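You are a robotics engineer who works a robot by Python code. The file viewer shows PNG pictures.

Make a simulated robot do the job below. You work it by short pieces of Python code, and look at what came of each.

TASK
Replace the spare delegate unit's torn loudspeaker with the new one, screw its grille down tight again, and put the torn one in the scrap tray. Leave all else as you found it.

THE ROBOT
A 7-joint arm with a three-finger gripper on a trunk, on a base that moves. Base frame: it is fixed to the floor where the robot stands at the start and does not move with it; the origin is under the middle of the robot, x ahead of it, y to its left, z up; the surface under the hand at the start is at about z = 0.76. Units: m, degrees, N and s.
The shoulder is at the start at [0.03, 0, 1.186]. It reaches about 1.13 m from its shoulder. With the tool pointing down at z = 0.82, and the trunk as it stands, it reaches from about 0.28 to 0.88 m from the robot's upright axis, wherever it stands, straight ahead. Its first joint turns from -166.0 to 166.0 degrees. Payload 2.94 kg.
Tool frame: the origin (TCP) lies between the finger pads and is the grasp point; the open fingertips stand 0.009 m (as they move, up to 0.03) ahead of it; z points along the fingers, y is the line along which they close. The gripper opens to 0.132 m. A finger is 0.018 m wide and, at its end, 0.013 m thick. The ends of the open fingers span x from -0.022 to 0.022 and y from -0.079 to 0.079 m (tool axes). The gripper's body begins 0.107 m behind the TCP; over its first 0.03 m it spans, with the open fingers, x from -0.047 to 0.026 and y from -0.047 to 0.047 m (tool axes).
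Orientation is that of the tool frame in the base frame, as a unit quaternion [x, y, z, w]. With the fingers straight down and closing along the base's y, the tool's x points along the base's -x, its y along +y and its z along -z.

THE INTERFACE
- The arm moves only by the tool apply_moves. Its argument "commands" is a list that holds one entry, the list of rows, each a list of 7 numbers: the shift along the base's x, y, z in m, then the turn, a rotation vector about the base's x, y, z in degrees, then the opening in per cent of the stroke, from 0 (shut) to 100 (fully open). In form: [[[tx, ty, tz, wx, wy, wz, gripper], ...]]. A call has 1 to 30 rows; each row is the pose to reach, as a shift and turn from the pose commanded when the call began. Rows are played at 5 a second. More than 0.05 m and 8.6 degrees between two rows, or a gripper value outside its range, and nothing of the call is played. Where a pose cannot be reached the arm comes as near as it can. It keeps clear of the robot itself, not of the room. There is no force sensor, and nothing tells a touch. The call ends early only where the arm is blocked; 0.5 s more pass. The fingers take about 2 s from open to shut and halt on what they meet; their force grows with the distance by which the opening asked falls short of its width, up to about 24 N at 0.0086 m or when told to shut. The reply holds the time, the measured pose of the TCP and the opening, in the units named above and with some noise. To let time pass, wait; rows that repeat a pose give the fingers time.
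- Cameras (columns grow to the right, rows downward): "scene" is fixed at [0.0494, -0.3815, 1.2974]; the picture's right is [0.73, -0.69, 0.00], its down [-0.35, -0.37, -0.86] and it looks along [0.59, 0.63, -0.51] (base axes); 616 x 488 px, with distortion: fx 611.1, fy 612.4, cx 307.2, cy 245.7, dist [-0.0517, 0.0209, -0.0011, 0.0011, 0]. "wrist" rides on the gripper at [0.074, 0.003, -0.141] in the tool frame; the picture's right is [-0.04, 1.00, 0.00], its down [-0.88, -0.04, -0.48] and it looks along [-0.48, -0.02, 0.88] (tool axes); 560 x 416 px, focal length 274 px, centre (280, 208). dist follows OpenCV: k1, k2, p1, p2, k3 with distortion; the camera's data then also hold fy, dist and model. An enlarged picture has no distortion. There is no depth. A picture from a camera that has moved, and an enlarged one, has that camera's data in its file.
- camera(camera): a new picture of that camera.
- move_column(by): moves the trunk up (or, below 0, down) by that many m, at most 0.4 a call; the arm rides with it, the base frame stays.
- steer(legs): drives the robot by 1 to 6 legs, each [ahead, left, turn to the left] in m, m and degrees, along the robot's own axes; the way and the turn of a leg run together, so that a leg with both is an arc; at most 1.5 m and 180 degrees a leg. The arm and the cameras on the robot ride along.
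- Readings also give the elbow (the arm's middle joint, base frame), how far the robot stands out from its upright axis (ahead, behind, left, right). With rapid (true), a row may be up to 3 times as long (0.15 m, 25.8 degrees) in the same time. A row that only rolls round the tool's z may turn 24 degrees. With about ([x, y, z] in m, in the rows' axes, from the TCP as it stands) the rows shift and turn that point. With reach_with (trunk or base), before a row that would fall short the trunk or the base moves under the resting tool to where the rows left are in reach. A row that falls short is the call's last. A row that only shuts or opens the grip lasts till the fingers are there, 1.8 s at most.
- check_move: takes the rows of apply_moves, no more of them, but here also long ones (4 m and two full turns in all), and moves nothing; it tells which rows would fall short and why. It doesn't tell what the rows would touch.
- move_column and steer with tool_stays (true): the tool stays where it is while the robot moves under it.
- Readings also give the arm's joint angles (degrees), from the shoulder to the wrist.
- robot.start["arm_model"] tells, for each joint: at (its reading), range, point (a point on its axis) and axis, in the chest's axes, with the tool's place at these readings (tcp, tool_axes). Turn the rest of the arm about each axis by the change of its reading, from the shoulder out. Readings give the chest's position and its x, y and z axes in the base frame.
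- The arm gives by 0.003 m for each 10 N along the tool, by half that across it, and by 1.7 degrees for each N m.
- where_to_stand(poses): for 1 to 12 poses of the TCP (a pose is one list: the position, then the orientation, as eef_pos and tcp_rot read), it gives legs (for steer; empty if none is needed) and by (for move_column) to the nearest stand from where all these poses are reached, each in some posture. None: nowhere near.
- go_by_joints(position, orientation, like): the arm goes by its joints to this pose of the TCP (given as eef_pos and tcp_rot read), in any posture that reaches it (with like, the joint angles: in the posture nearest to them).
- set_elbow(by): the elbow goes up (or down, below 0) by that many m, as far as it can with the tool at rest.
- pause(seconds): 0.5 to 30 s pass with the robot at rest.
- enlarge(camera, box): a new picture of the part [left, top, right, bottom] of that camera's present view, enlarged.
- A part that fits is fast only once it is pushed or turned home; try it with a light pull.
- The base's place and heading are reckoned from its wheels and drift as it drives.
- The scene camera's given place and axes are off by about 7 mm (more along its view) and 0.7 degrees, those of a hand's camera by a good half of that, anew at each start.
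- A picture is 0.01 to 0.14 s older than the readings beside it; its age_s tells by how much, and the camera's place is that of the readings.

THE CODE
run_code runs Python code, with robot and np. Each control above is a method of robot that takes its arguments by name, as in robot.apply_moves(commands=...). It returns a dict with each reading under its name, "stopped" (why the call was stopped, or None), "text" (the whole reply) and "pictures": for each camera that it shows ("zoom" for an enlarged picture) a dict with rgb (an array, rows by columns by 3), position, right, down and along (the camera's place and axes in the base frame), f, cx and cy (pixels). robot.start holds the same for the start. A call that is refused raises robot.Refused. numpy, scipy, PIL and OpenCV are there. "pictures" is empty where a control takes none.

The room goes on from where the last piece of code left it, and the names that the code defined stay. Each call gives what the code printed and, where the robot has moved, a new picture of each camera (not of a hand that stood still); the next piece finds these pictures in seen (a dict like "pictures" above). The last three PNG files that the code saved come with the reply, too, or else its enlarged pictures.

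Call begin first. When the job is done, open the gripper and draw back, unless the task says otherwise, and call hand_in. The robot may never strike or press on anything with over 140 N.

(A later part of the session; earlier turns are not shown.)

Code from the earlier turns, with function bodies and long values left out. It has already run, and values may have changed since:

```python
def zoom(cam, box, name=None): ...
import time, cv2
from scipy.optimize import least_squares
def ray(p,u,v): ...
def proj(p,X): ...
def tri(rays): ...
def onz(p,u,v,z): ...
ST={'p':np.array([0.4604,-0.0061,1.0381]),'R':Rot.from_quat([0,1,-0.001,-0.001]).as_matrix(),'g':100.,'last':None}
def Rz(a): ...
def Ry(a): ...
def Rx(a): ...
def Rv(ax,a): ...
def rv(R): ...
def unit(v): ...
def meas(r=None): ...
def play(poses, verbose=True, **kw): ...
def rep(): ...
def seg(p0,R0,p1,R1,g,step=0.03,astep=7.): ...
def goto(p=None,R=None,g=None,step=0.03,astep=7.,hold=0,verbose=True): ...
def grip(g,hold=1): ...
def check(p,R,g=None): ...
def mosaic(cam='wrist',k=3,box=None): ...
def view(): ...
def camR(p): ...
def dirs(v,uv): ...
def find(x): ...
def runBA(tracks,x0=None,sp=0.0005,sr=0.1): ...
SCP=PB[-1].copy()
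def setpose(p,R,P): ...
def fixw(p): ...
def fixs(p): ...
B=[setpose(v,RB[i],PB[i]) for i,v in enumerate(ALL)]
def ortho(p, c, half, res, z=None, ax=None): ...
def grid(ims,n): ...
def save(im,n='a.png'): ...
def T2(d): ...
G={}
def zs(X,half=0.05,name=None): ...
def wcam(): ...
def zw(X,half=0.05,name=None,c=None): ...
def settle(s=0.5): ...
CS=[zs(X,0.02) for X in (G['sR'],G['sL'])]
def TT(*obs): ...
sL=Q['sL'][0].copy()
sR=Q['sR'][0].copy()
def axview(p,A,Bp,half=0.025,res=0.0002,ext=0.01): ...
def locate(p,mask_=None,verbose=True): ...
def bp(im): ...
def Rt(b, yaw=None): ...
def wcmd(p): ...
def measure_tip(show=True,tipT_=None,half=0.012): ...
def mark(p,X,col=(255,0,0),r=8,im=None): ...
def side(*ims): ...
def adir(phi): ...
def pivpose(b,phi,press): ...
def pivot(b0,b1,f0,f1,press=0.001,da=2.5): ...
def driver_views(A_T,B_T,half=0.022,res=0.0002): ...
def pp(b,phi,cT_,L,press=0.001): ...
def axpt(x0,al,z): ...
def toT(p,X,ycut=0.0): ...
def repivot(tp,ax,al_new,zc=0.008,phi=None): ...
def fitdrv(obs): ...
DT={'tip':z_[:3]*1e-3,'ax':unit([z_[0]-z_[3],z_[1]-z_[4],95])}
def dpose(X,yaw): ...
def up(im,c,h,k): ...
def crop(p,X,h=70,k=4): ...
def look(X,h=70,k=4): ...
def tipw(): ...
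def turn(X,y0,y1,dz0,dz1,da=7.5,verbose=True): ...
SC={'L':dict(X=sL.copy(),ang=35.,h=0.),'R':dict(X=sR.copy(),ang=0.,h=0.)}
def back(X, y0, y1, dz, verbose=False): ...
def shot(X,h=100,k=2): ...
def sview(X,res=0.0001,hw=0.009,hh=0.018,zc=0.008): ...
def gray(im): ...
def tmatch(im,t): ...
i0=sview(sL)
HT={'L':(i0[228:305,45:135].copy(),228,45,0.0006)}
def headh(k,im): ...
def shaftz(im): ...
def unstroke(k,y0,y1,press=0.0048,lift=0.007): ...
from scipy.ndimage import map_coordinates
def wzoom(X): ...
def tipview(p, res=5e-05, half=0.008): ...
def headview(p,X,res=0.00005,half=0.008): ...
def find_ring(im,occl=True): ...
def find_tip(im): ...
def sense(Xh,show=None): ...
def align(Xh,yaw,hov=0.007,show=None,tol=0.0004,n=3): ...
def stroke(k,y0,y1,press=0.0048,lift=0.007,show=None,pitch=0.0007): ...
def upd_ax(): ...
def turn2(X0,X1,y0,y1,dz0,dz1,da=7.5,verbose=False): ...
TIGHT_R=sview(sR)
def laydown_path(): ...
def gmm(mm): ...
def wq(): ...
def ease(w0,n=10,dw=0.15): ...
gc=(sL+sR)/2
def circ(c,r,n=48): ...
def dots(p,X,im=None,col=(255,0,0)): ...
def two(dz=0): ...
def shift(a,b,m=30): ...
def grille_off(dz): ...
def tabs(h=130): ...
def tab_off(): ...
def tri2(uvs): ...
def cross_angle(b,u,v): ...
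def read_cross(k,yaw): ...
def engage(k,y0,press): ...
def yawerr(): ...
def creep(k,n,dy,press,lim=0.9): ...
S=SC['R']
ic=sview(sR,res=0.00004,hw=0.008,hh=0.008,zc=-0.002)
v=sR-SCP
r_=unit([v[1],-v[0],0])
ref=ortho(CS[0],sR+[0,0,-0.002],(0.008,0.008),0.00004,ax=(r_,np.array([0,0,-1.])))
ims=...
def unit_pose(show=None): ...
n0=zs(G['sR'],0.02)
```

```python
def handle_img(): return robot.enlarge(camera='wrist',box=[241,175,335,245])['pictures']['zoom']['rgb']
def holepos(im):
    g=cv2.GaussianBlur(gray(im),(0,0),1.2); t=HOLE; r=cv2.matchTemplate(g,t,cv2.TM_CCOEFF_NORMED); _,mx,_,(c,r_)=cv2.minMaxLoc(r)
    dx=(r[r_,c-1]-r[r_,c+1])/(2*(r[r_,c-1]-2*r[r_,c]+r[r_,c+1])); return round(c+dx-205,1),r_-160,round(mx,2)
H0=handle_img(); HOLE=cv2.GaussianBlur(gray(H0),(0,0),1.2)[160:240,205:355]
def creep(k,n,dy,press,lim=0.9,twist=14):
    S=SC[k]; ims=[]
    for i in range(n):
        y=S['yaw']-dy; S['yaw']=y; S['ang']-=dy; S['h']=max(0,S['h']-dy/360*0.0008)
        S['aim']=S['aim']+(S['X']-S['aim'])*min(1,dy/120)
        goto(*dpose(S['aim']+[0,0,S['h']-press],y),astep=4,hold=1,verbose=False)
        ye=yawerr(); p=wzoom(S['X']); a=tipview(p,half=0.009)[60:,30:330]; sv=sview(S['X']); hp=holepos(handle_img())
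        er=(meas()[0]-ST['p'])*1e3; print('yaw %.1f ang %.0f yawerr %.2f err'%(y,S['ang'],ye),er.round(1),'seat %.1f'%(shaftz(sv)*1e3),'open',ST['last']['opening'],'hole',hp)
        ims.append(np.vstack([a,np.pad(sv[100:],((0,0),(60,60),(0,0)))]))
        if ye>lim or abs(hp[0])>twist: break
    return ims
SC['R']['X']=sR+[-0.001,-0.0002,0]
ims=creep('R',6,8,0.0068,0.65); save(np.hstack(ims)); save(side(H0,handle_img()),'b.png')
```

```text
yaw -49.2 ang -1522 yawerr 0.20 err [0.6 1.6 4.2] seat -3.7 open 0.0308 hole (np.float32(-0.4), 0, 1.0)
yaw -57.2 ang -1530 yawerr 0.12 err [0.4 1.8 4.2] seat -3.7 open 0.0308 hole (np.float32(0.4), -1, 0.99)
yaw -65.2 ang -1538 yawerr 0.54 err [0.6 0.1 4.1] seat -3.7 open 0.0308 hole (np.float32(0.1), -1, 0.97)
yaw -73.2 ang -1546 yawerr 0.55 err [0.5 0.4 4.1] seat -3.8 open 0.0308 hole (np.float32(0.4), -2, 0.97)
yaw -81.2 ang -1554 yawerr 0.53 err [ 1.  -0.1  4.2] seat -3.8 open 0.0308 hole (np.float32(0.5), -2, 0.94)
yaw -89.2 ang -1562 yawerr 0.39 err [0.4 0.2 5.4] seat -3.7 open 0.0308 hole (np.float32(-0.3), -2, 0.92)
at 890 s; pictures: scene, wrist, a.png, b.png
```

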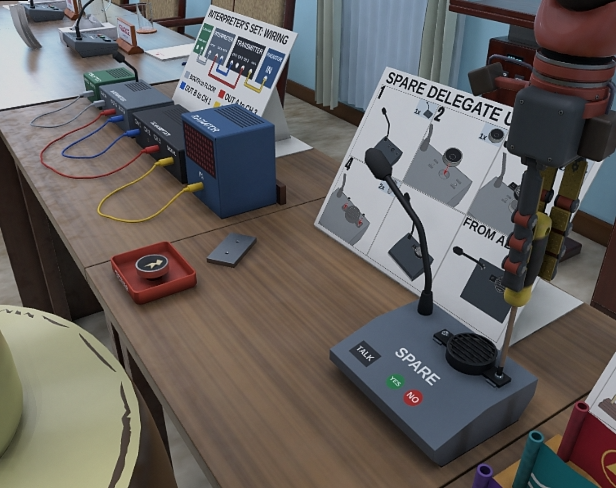

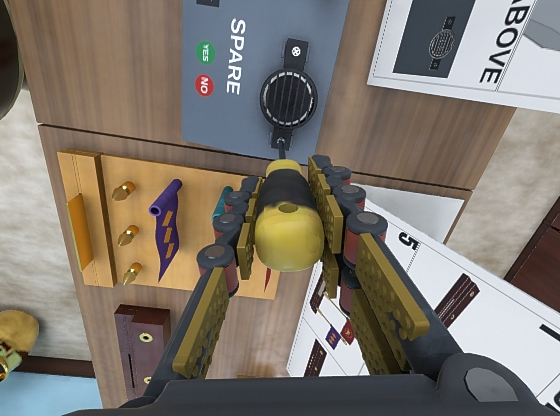

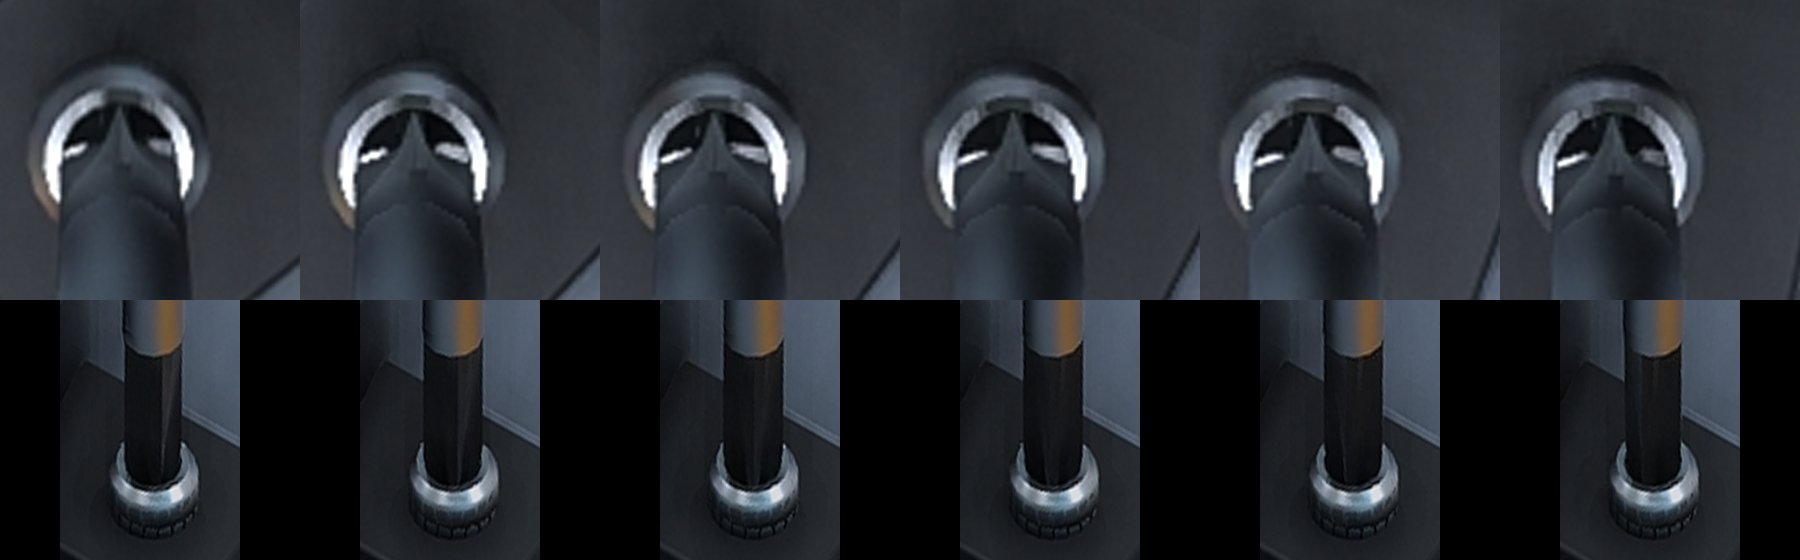

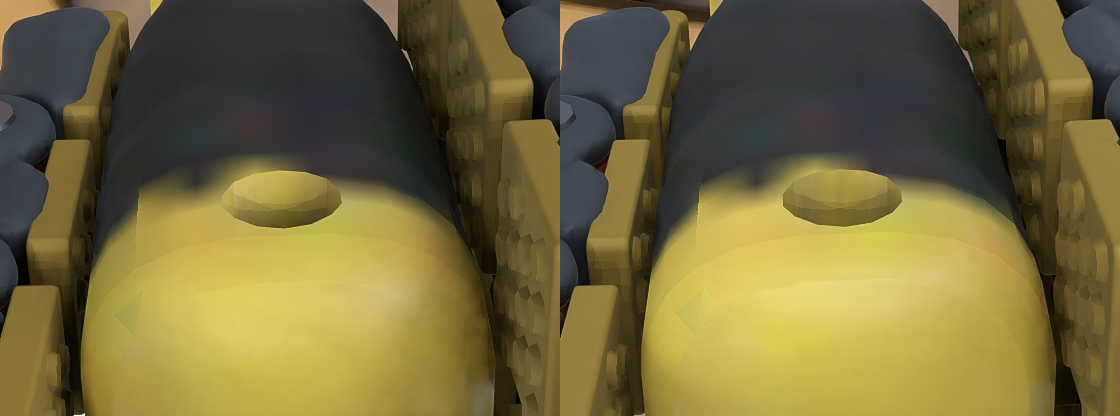

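```python
ims=creep('R',6,5,0.0072,1.0); save(np.hstack(ims)); s=unit_pose()
```

```text
yaw -94.2 ang -1567 yawerr 0.64 err [0.3 0.2 5.8] seat -3.8 open 0.0308 hole (np.float32(-0.2), -2, 0.9)
yaw -99.2 ang -1572 yawerr 0.85 err [-1.2  0.7  5.1] seat -3.8 open 0.0308 hole (np.float32(-0.9), -3, 0.89)
yaw -104.2 ang -1577 yawerr 0.62 err [-1.3  1.1  5.1] seat -3.8 open 0.0308 hole (np.float32(-1.8), -5, 0.88)
yaw -109.2 ang -1582 yawerr 0.44 err [-0.3  1.1  4.9] seat -3.8 open 0.0308 hole (np.float32(-2.2), -6, 0.86)
yaw -114.2 ang -1587 yawerr 0.65 err [0.1 0.6 4.9] seat -3.8 open 0.0308 hole (np.float32(-3.0), -6, 0.84)
yaw -119.2 ang -1592 yawerr 0.62 err [ 0.9 -0.5  4.4] seat -3.8 open 0.0308 hole (np.float32(-3.7), -8, 0.84)
[('talk', [-0.2, 0.2], 0.98), ('no', [-0.8, 0.2], 0.98), ('BR', [5.0, 5.0], 0.0), ('FR', [5.0, 5.0], 0.52), ('FL', [-1.2, -5.0], 0.77)]
at 895 s; pictures: scene, wrist, a.png
```

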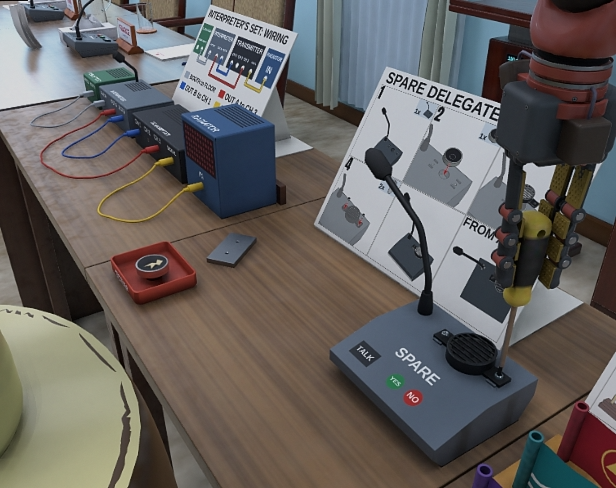

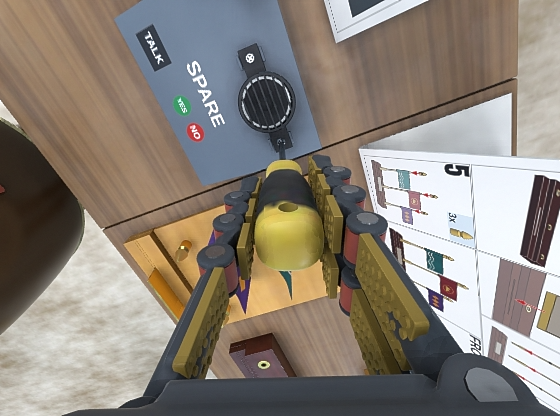

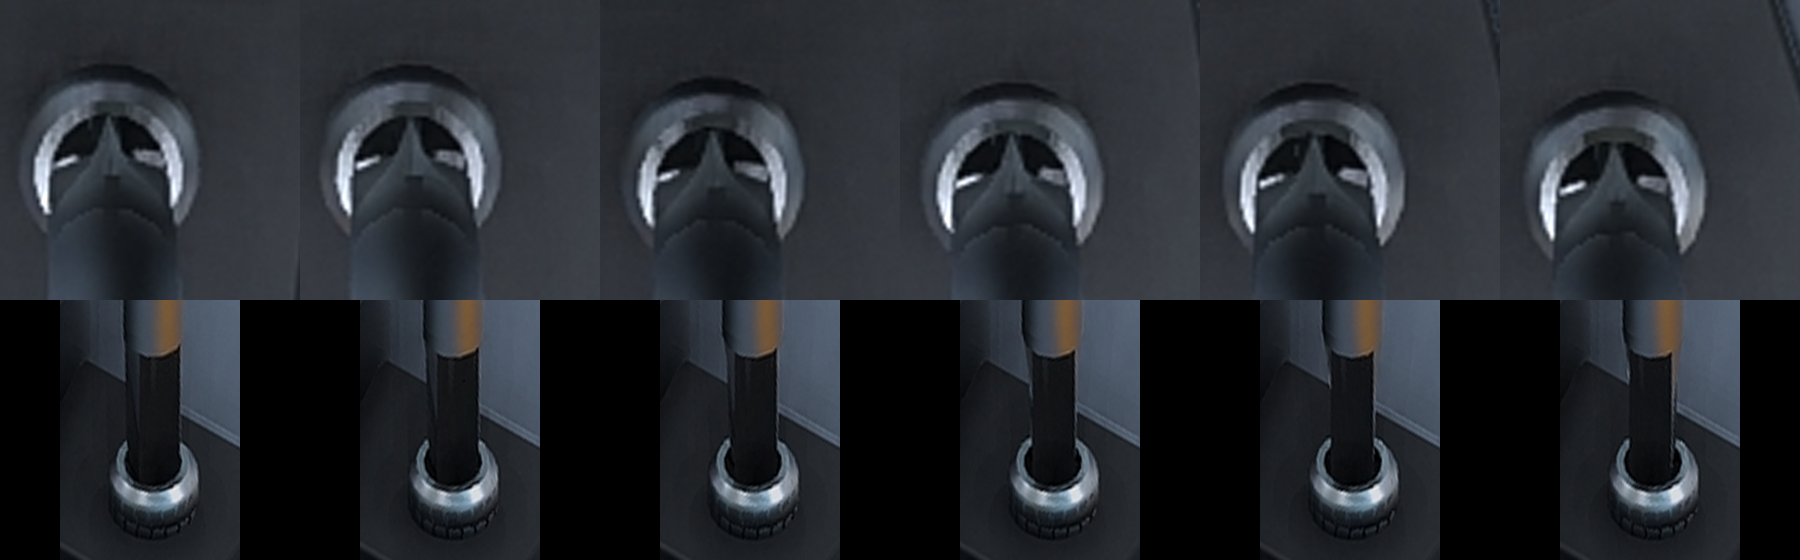

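```python
S=SC['R']; print('loaded',yawerr(),ST['last']['joint angles'])
S['yaw']+=1.0; goto(*dpose(S['aim']+[0,0,-0.0072],S['yaw']),hold=1,verbose=False)
goto(*dpose(S['aim']+[0,0,0.03],S['yaw']),step=0.003,hold=1); print('free',yawerr())
goto(*dpose(gc+[-0.03,0,0.04],S['yaw']),hold=1,verbose=False)
def subshift(a,b,box,maskfn=None):
    x0,y0,x1,y1=box; A=cv2.GaussianBlur(gray(a),(0,0),0.8); Bq=cv2.GaussianBlur(gray(b),(0,0),0.8)
    yy,xx=np.mgrid[y0:y1,x0:x1]; m=np.ones(xx.shape,bool) if maskfn is None else maskfn(xx,yy); yy=yy[m]; xx=xx[m]; t=Bq[yy,xx]
    def res(z):
        v=map_coordinates(A,[yy+z[1],xx+z[0]],order=3); return (v-v.mean())/v.std()-(t-t.mean())/t.std()
    best=min((least_squares(res,z0,loss='soft_l1',f_scale=0.3) for z0 in ([0.01,0.01],[-1,2],[-1,4])),key=lambda s_:s_.cost); return best.x
def seatcheck(k,n=3):
    out=[]
    for i in range(n):
        if k=='R':
            a=zs(G['sR'],0.02)['rgb']; b=CS[0]['rgb']
            g=subshift(a,b,(226,260,300,326),lambda x,y:(y-260)>(x-238)*0.72); t=subshift(a,b,(345,245,392,305)); h=subshift(a,b,(282,220,342,276),lambda x,y:((x-312)/17.5)**2+((y-240)/12.5)**2>1)
        else:
            a=zs(G['sL'],0.02)['rgb']; b=CS[1]['rgb']
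            g=subshift(a,b,(232,262,298,320),lambda x,y:(y-262)>(x-244)*0.66); t=subshift(a,b,(232,212,290,262)); h=subshift(a,b,(284,224,340,276),lambda x,y:((x-311)/16)**2+((y-243)/11.5)**2>1)
        out.append(np.r_[g,t,h])
    o_=np.mean(out,0); print('guide',o_[:2],'tab',o_[2:4],'head',o_[4:],'head lower by mm %.3f (vs guide) %.3f (vs tab)'%((o_[5]-o_[1])/4.0,(o_[5]-o_[3])/4.0)); return a,b
a,b=seatcheck('R'); save(cv2.resize(np.hstack([a[200:340,210:400],b[200:340,210:400]]),None,fx=4,fy=4,interpolation=cv2.INTER_CUBIC)); a,b=seatcheck('L')
```

```text
loaded 0.6166725990567604 [17.6, 9.6, 34.4, 93.3, 2.6, 41.6, 98.9]
t 898.2 pos [ 0.5483 -0.155   1.0158] err mm [-1.   0.4  1.6] rot err [-0.25 -0.22 -0.1 ] open 0.0308 q [17.6, 7.2, 32.7, 93.7, 2.2, 45.1, 99.1]
free -0.12335338014123831
guide [-3.7473  4.8473] tab [-1.5799  4.6921] head [-3.2871  5.9096] head lower by mm 0.266 (vs guide) 0.304 (vs tab)
guide [-0.8018  2.8484] tab [0.5005 1.8228] head [-0.1071  0.2763] head lower by mm -0.643 (vs guide) -0.387 (vs tab)
at 899 s; pictures: scene, wrist, a.png
```

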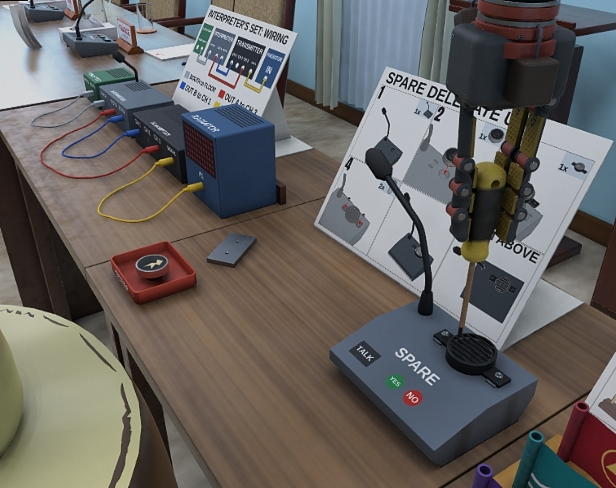

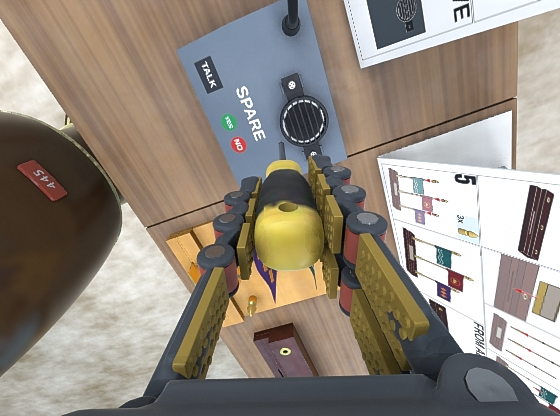

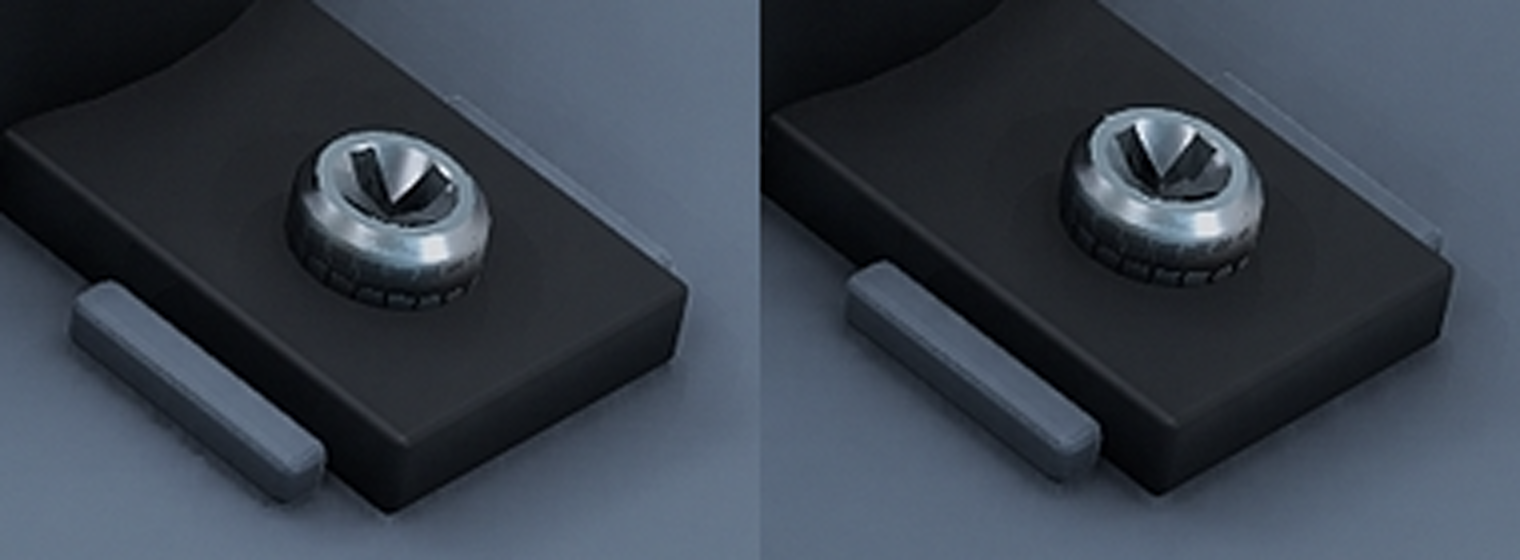

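```python
SC['L']['X']=sL+[-0.0006,-0.0001,0]; SC['L']['h']=0.0008
goto(*dpose(sL+[0,0,0.035],SC['R']['yaw']),verbose=False); back(SC['L']['X'],SC['R']['yaw'],114.85,0.035)
goto(*dpose(SC['L']['X']+[0,0,0.0078],114.85),step=0.01,hold=1,verbose=False); SC['L']['yaw']=114.85
DT['bias']=np.array([-0.001,0,0]); t0_=DT['tip'].copy()
X_,t,q1,q2=sense(SC['L']['X']+[0,0,0.0008]); print(t,q1,q2)
ok,im=stroke('L',114.85,-155.15,pitch=0.0008,press=0.0052); upd_ax(); save(np.hstack(im))
goto(*dpose(sL+[0,0,0.035],-155.15),verbose=False); a,b=seatcheck('L',2); save(cv2.resize(np.hstack([a[200:340,210:400],b[200:340,210:400]]),None,fx=4,fy=4,interpolation=cv2.INTER_CUBIC),'b.png')
```

```text
[-0.0031 -0.0016  0.1586] 0.57678866 0.834809
  align d [-0.1  -3.54] tip [-3.08 -1.58] q 0.56 0.84
  align d [-0.1  -0.49] tip [-3.42 -1.72] q 0.88 0.59
  align d [0.48 0.28] tip [-3.38 -1.72] q 0.82 0.59
L ang -1350.0 seat -3.8 end seat -3.9 err [-1.7  0.7  2.5] head -0.20 lat 0.10 q 0.93
guide [-0.8649  2.8488] tab [0.0621 2.0799] head [-0.452   2.2702] head lower by mm -0.145 (vs guide) 0.048 (vs tab)
at 920 s; pictures: scene, wrist, a.png, b.png
```

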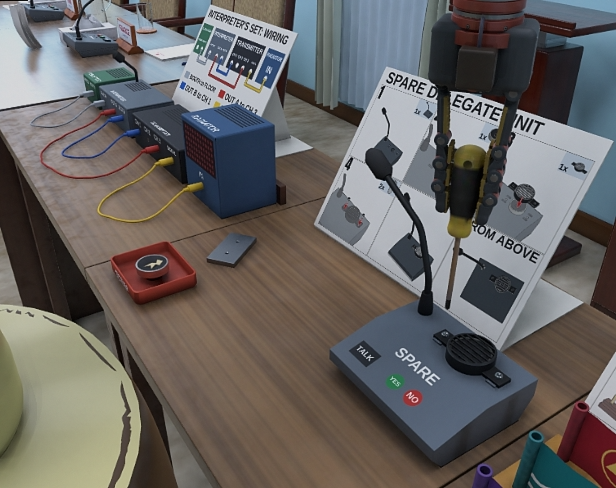

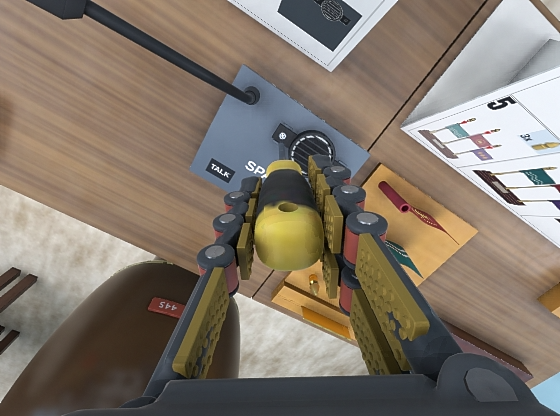

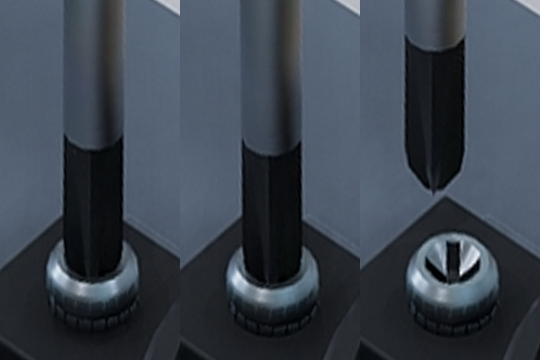

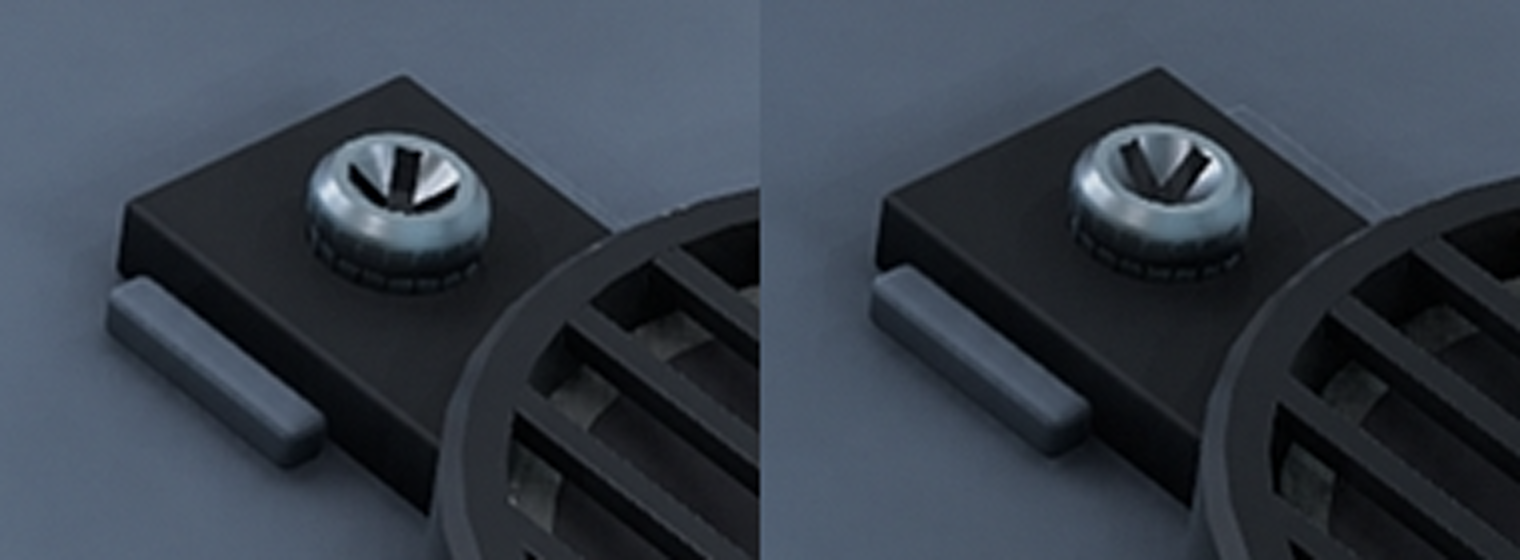

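```python
SC['L']['h']=0.0001; SC['L']['X']=sL+[-0.0007,-0.0002,0]; DT['bias']=np.zeros(3)
back(SC['L']['X'],-155.15,114.85,0.035); SC['L']['yaw']=114.85
goto(*dpose(SC['L']['X']+[0,0,0.0072],114.85),step=0.01,hold=1,verbose=False)
if engage('L',114.85,0.007):
    H0=handle_img(); HOLE=cv2.GaussianBlur(gray(H0),(0,0),1.2)[160:240,205:355]
    ims=creep('L',16,10,0.007,0.75); save(np.hstack(ims[-6:]))
```

```text
align d [ 0.56 -1.97] tip [-3.18 -1.72] q 0.77 0.65
  align d [-0.6 -0.5] tip [-3.28 -1.63] q 0.75 0.58
  align d [ 0.17 -0.36] tip [-3.22 -1.72] q 0.84 0.66
seat -3.7
yaw 104.8 ang -1360 yawerr -0.19 err [ 0.3 -0.2  4.7] seat -3.6 open 0.0308 hole (np.float32(0.1), 0, 1.0)
yaw 94.8 ang -1370 yawerr 0.29 err [-0.2  0.6  4.1] seat -3.5 open 0.0308 hole (np.float32(-3.3), 0, 0.99)
yaw 84.8 ang -1380 yawerr 0.26 err [-0.4  0.5  4.1] seat -3.5 open 0.0308 hole (np.float32(-2.8), 0, 0.98)
yaw 74.8 ang -1390 yawerr 0.24 err [-0.9 -0.1  4.2] seat -3.5 open 0.0308 hole (np.float32(-3.2), 1, 0.98)
yaw 64.8 ang -1400 yawerr 0.20 err [-1.1  0.7  4.2] seat -3.5 open 0.0308 hole (np.float32(-2.8), 2, 0.97)
yaw 54.8 ang -1410 yawerr -0.08 err [-1.6 -0.2  4.2] seat -3.6 open 0.0308 hole (np.float32(-2.2), 2, 0.97)
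yaw 44.8 ang -1420 yawerr -0.06 err [-0.2  1.   4.1] seat -3.5 open 0.0308 hole (np.float32(-1.2), 2, 0.96)
yaw 34.8 ang -1430 yawerr 0.16 err [-0.5  0.8  4.1] seat -3.6 open 0.0308 hole (np.float32(-0.7), 3, 0.94)
yaw 24.8 ang -1440 yawerr -0.02 err [-0.1  1.2  4. ] seat -3.5 open 0.0308 hole (np.float32(-1.4), 3, 0.93)
yaw 14.8 ang -1450 yawerr 0.36 err [-0.5  1.2  5.4] seat -3.5 open 0.0308 hole (np.float32(-1.2), 3, 0.94)
yaw 4.8 ang -1460 yawerr 0.24 err [-0.5 -0.   4.6] seat -3.5 open 0.0308 hole (np.float32(-1.0), 5, 0.95)
yaw -5.2 ang -1470 yawerr 0.01 err [-0.6  0.2  4.6] seat -3.5 open 0.0308 hole (np.float32(0.3), 6, 0.94)
yaw -15.2 ang -1480 yawerr 0.14 err [-0.9  0.5  4.6] seat -3.6 open 0.0308 hole (np.float32(0.6), 6, 0.94)
yaw -25.2 ang -1490 yawerr 0.34 err [0.4 0.4 5.7] seat -3.6 open 0.0308 hole (np.float32(0.6), 6, 0.93)
yaw -35.2 ang -1500 yawerr 0.03 err [0.7 0.4 5.7] seat -3.6 open 0.0308 hole (np.float32(0.7), 6, 0.93)
yaw -45.2 ang -1510 yawerr 0.23 err [-1.4  0.   4.4] seat -3.6 open 0.0308 hole (np.float32(1.9), 6, 0.94)
at 946 s; pictures: scene, wrist, a.png
```

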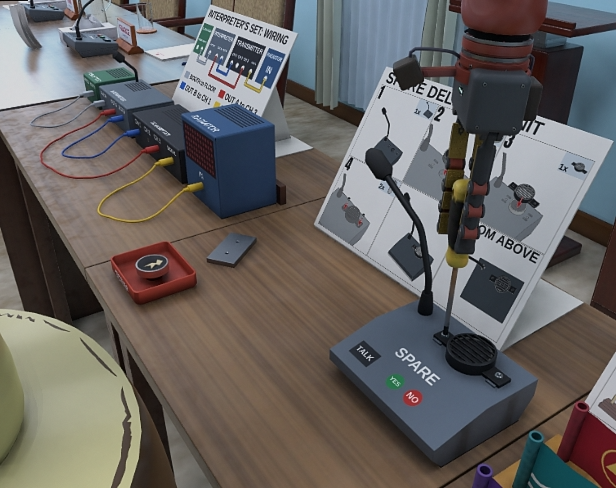

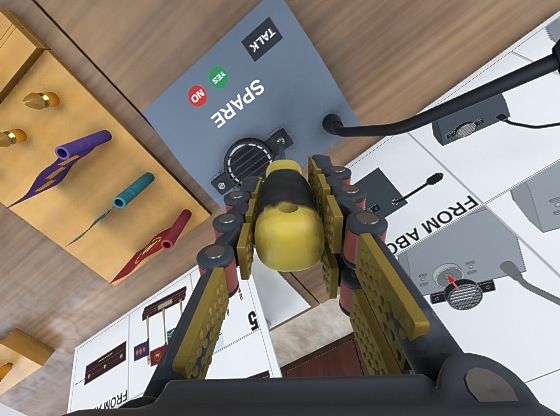

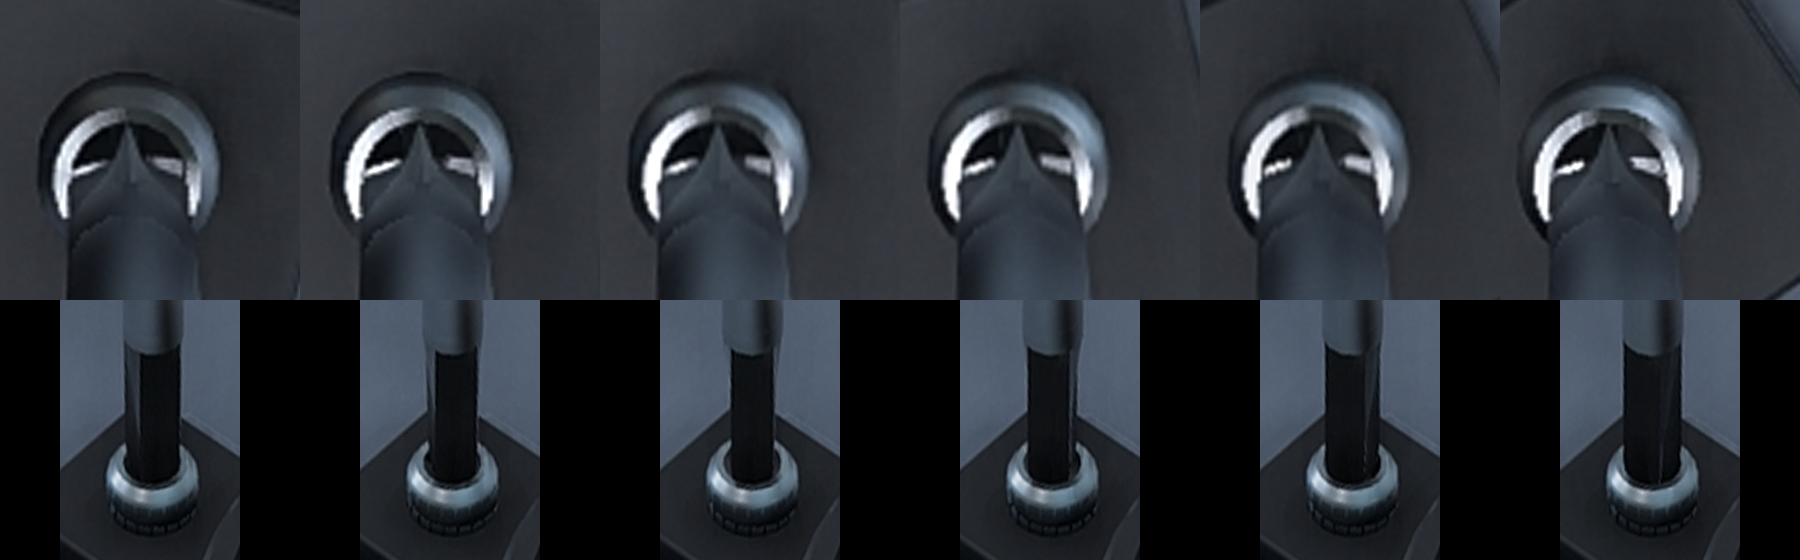

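```python
ims=creep('L',10,7,0.0072,0.8); save(np.hstack(ims[-6:]))
```

```text
yaw -52.2 ang -1517 yawerr 0.18 err [-1.  -0.2  4.6] seat -3.6 open 0.0308 hole (np.float32(1.5), 5, 0.94)
yaw -59.2 ang -1524 yawerr 0.12 err [-0.7 -0.1  4.6] seat -3.6 open 0.0308 hole (np.float32(1.4), 5, 0.95)
yaw -66.2 ang -1531 yawerr 0.04 err [-1.   0.1  4.4] seat -3.7 open 0.0308 hole (np.float32(1.4), 4, 0.96)
yaw -73.2 ang -1538 yawerr 0.06 err [-0.6  0.3  4.4] seat -3.7 open 0.0308 hole (np.float32(1.0), 4, 0.96)
yaw -80.2 ang -1545 yawerr 0.25 err [-0.8  0.7  4.4] seat -3.7 open 0.0308 hole (np.float32(1.0), 4, 0.96)
yaw -87.2 ang -1552 yawerr 0.32 err [-1.  -0.   5.1] seat -3.8 open 0.0308 hole (np.float32(0.9), 4, 0.96)
yaw -94.2 ang -1559 yawerr 0.64 err [-0.4  0.4  5.1] seat -3.7 open 0.0308 hole (np.float32(0.3), 3, 0.95)
yaw -101.2 ang -1566 yawerr 0.26 err [-0.3  0.3  5.1] seat -3.7 open 0.0308 hole (np.float32(-0.8), 1, 0.92)
yaw -108.2 ang -1573 yawerr 0.49 err [-0.5  0.3  5.1] seat -3.7 open 0.0308 hole (np.float32(-0.6), 1, 0.91)
yaw -115.2 ang -1580 yawerr 0.50 err [-0.3  0.8  4.7] seat -3.7 open 0.0308 hole (np.float32(-0.8), 1, 0.9)
at 954 s; pictures: scene, wrist, a.png
```

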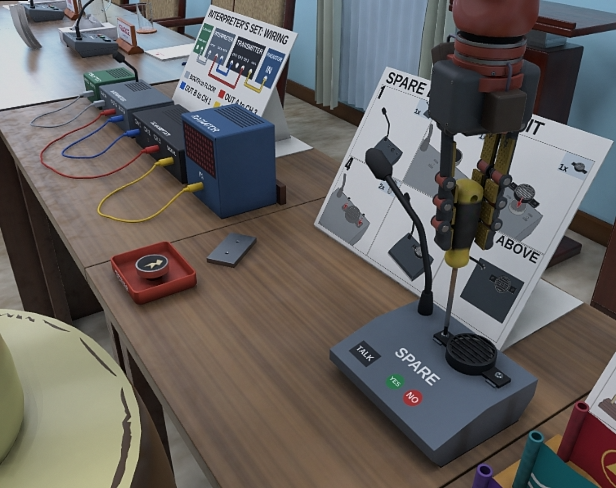

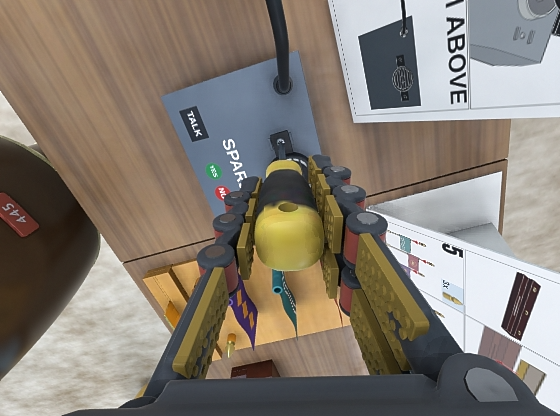

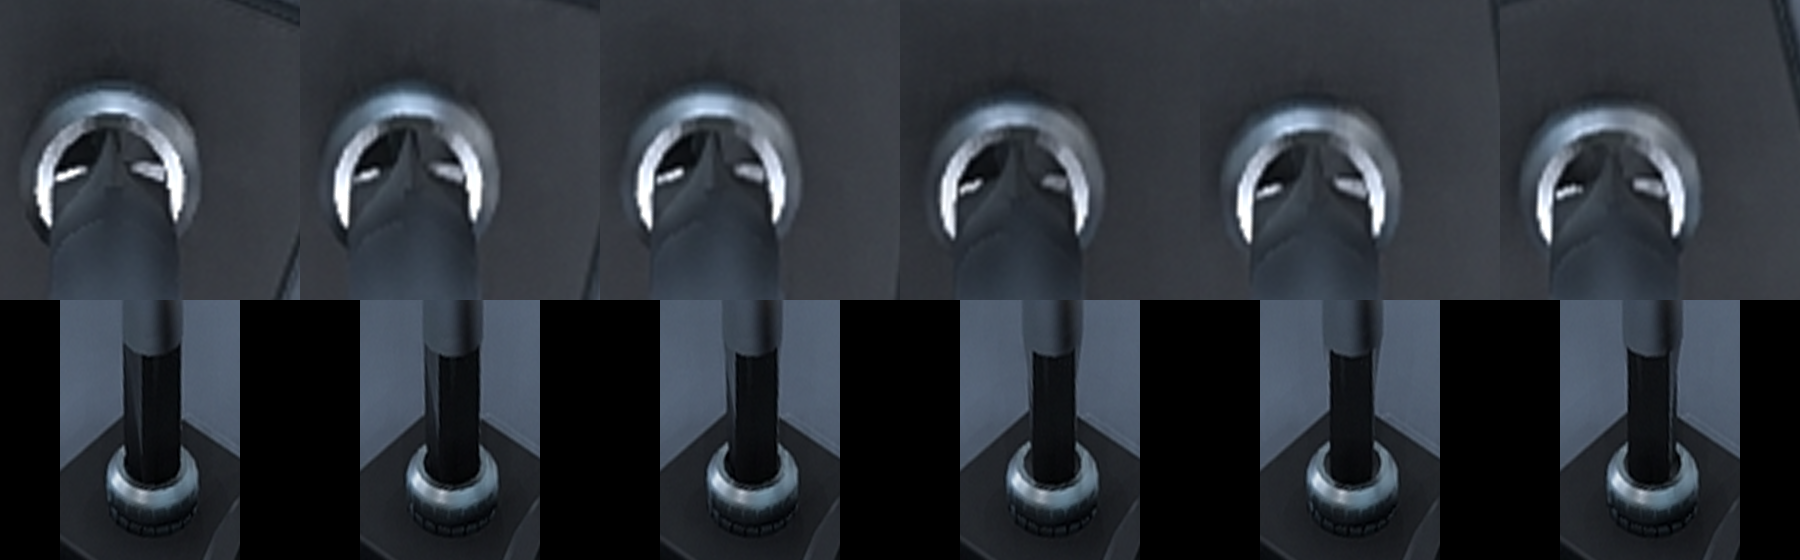

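```python
ims=creep('L',10,5,0.0075,1.1); save(np.hstack(ims[-6:])); s=unit_pose()
```

```text
yaw -120.2 ang -1585 yawerr 0.52 err [-0.1  0.6  5. ] seat -3.7 open 0.0308 hole (np.float32(-1.1), 0, 0.9)
yaw -125.2 ang -1590 yawerr 0.38 err [0.1 1.  5. ] seat -3.7 open 0.0308 hole (np.float32(-1.4), 0, 0.9)
yaw -130.2 ang -1595 yawerr 0.58 err [-0.   0.7  5. ] seat -3.7 open 0.0308 hole (np.float32(-1.5), 0, 0.89)
yaw -135.2 ang -1600 yawerr 0.37 err [0.2 0.4 5. ] seat -3.7 open 0.0308 hole (np.float32(-2.7), -1, 0.9)
yaw -140.2 ang -1605 yawerr 0.46 err [0.6 0.1 5. ] seat -3.7 open 0.0308 hole (np.float32(-3.2), -1, 0.9)
yaw -145.2 ang -1610 yawerr 0.60 err [ 0.3 -0.2  4.9] seat -3.7 open 0.0308 hole (np.float32(-3.3), -1, 0.9)
yaw -150.2 ang -1615 yawerr 0.67 err [0.7 0.1 4.9] seat -3.7 open 0.0308 hole (np.float32(-3.5), -1, 0.9)
yaw -155.2 ang -1620 yawerr 0.69 err [-1.3  0.6  4.8] seat -3.7 open 0.0308 hole (np.float32(-4.1), 0, 0.91)
yaw -160.2 ang -1625 yawerr 0.73 err [-1.1  0.5  4.8] seat -3.7 open 0.0308 hole (np.float32(-4.5), 0, 0.91)
yaw -165.2 ang -1630 yawerr 0.53 err [-1.2 -0.1  4.8] seat -3.8 open 0.0308 hole (np.float32(-3.3), 0, 0.92)
[('talk', [-0.4, 0.2], 0.98), ('no', [-1.2, 0.4], 0.98), ('BR', [5.0, 5.0], 0.0), ('FR', [5.0, 5.0], 0.52), ('FL', [-1.2, -5.0], 0.77)]
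at 963 s; pictures: scene, wrist, a.png
```

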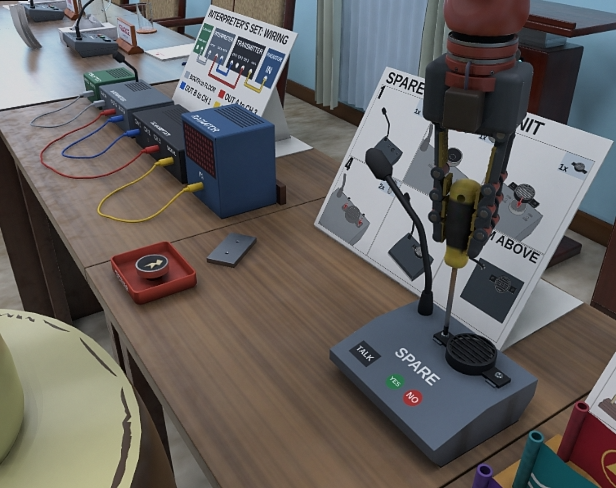

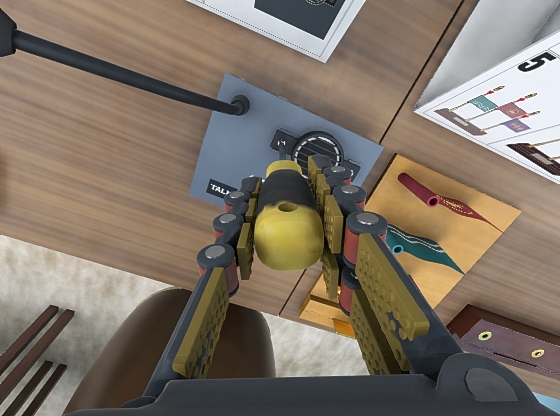

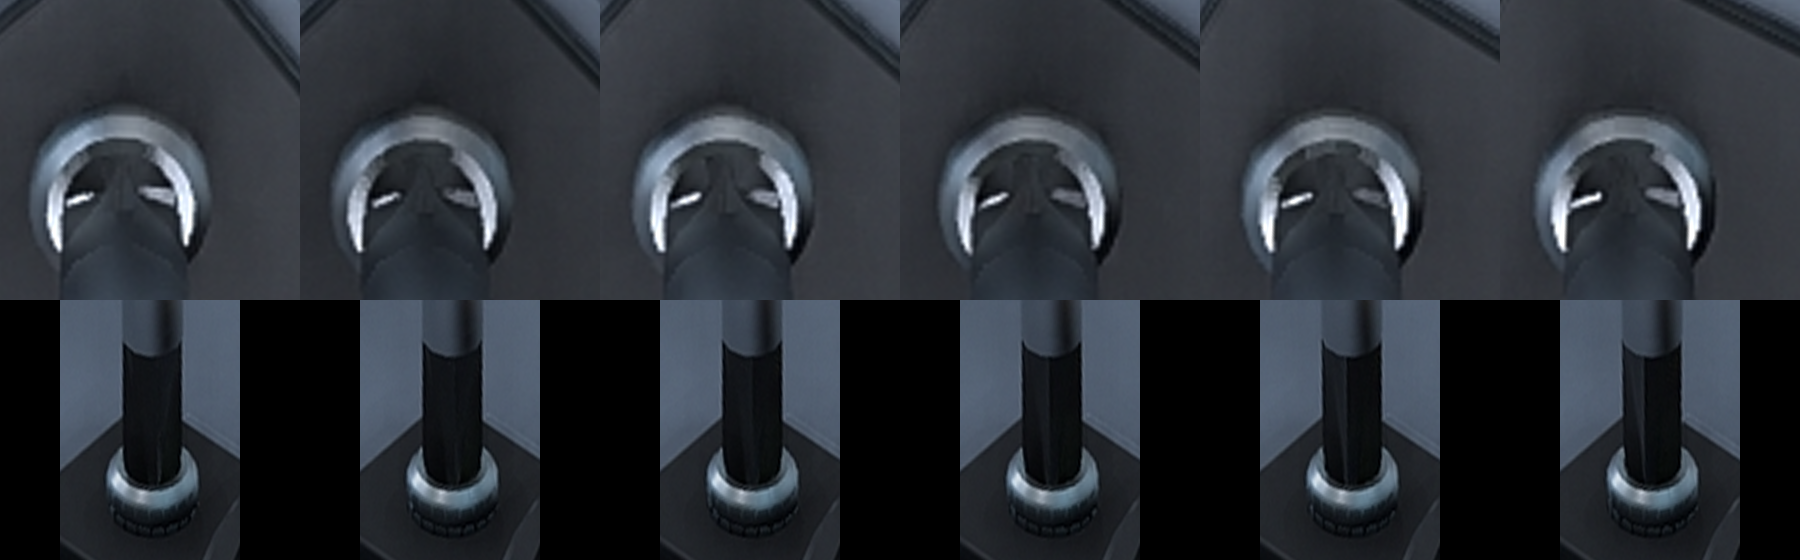

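```python
def disengage(k):
    S=SC[k]; y=S['yaw']+0.8
    goto(*dpose(S['aim']+[0,0,-0.006],y),hold=1,verbose=False); goto(*dpose(S['aim']+[0,0,0.035],y),step=0.003,hold=1,verbose=False); print('free yawerr',round(yawerr(),2))
disengage('L')
a,b=seatcheck('L',2); a2,b2=seatcheck('R',2)
save(cv2.resize(np.vstack([np.hstack([a[200:340,210:400],b[200:340,210:400]]),np.hstack([a2[200:340,210:400],b2[200:340,210:400]])]),None,fx=4,fy=4,interpolation=cv2.INTER_CUBIC))
```

```text
free yawerr -0.13
guide [-0.7699  2.8445] tab [0.0848 2.9872] head [-0.5964  3.5618] head lower by mm 0.179 (vs guide) 0.144 (vs tab)
guide [-4.0706  4.8662] tab [-2.4913  5.4818] head [-3.5909  5.9169] head lower by mm 0.263 (vs guide) 0.109 (vs tab)
at 967 s; pictures: scene, wrist, a.png
```

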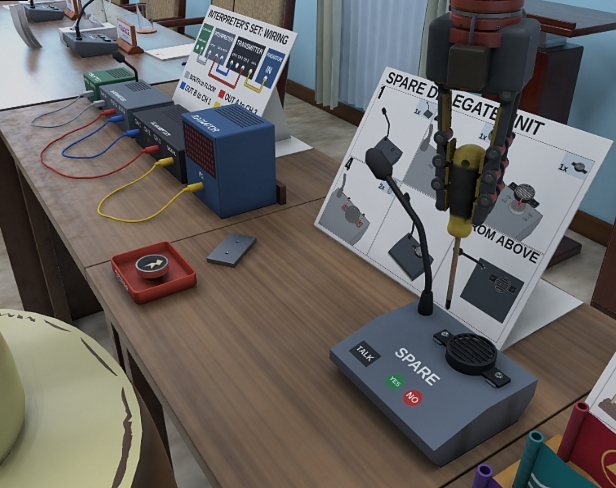

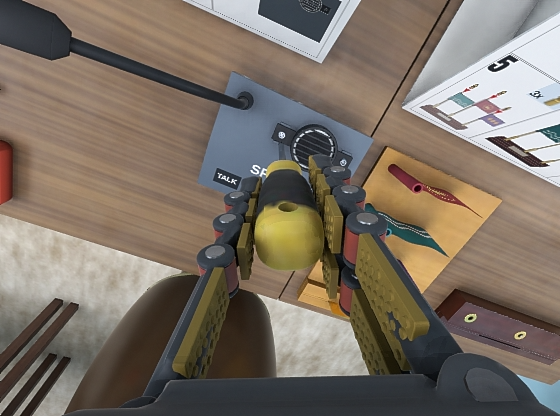

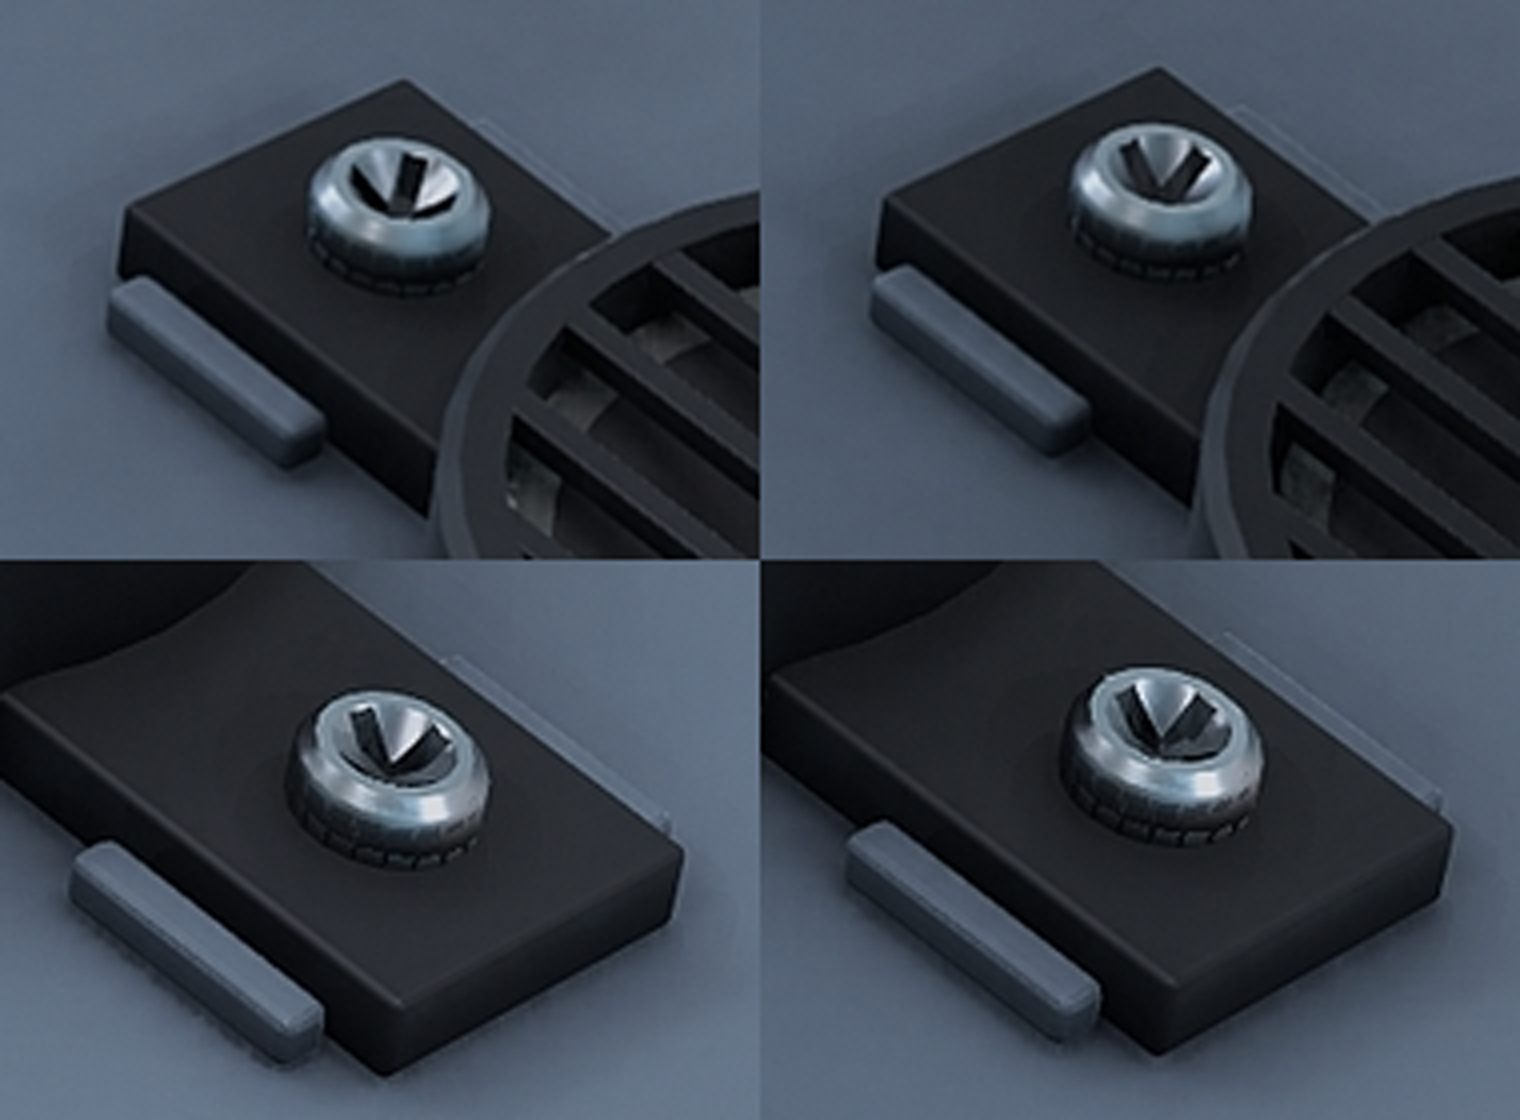

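```python
def sv_from(p,X,res=0.0001,hw=0.009,hh=0.018,zc=0.008):
    v=X-SCP; r=unit([v[1],-v[0],0]); return ortho(p,X+[0,0,zc],(hw,hh),res,ax=(r,np.array([0,0,-1.])))
refL=sv_from(CS[1],sL)
def edge_rows(im,cx,r0,r1,w=14):
    g=cv2.GaussianBlur(gray(im),(0,0),1.0)[:,cx-w:cx+w].mean(1); d=np.gradient(g)
    return g,d
import itertools
def vshift(a,b,cx,rows,w=12):
    ga=cv2.GaussianBlur(gray(a),(0,0),1.0)[:,cx-w:cx+w].mean(1); gb=cv2.GaussianBlur(gray(b),(0,0),1.0)[:,cx-w:cx+w].mean(1)
    r=np.arange(*rows); ss=np.arange(-10,3,0.05); sc=[np.corrcoef(np.gradient(np.interp(r+s_,np.arange(len(ga)),ga)),np.gradient(gb[r]))[0,1] for s_ in ss]
    return round(-ss[int(np.argmax(sc))]*0.1,3),round(max(sc),2)
print('L rise after 305 deg (pitch says 0.678):',[vshift(i0,refL,91,rw) for rw in ((222,240),(272,305),(300,330))])
imR=TIGHT_R.copy(); imR[224:301,48:138]=HT['R'][0]
print('R rise after 215 deg (pitch says 0.478):',[vshift(imR,TIGHT_R,94,rw) for rw in ((230,242),(278,300))])
save(cv2.resize(np.hstack([refL[200:],i0[200:],TIGHT_R[200:],imR[200:]]),None,fx=2.2,fy=2.2))
```

```text
L rise after 305 deg (pitch says 0.678): [(np.float64(0.665), np.float64(0.98)), (np.float64(0.705), np.float64(0.93)), (np.float64(0.685), np.float64(0.98))]
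R rise after 215 deg (pitch says 0.478): [(np.float64(0.5), np.float64(0.92)), (np.float64(0.46), np.float64(0.99))]
at 967 s; pictures: a.png
```

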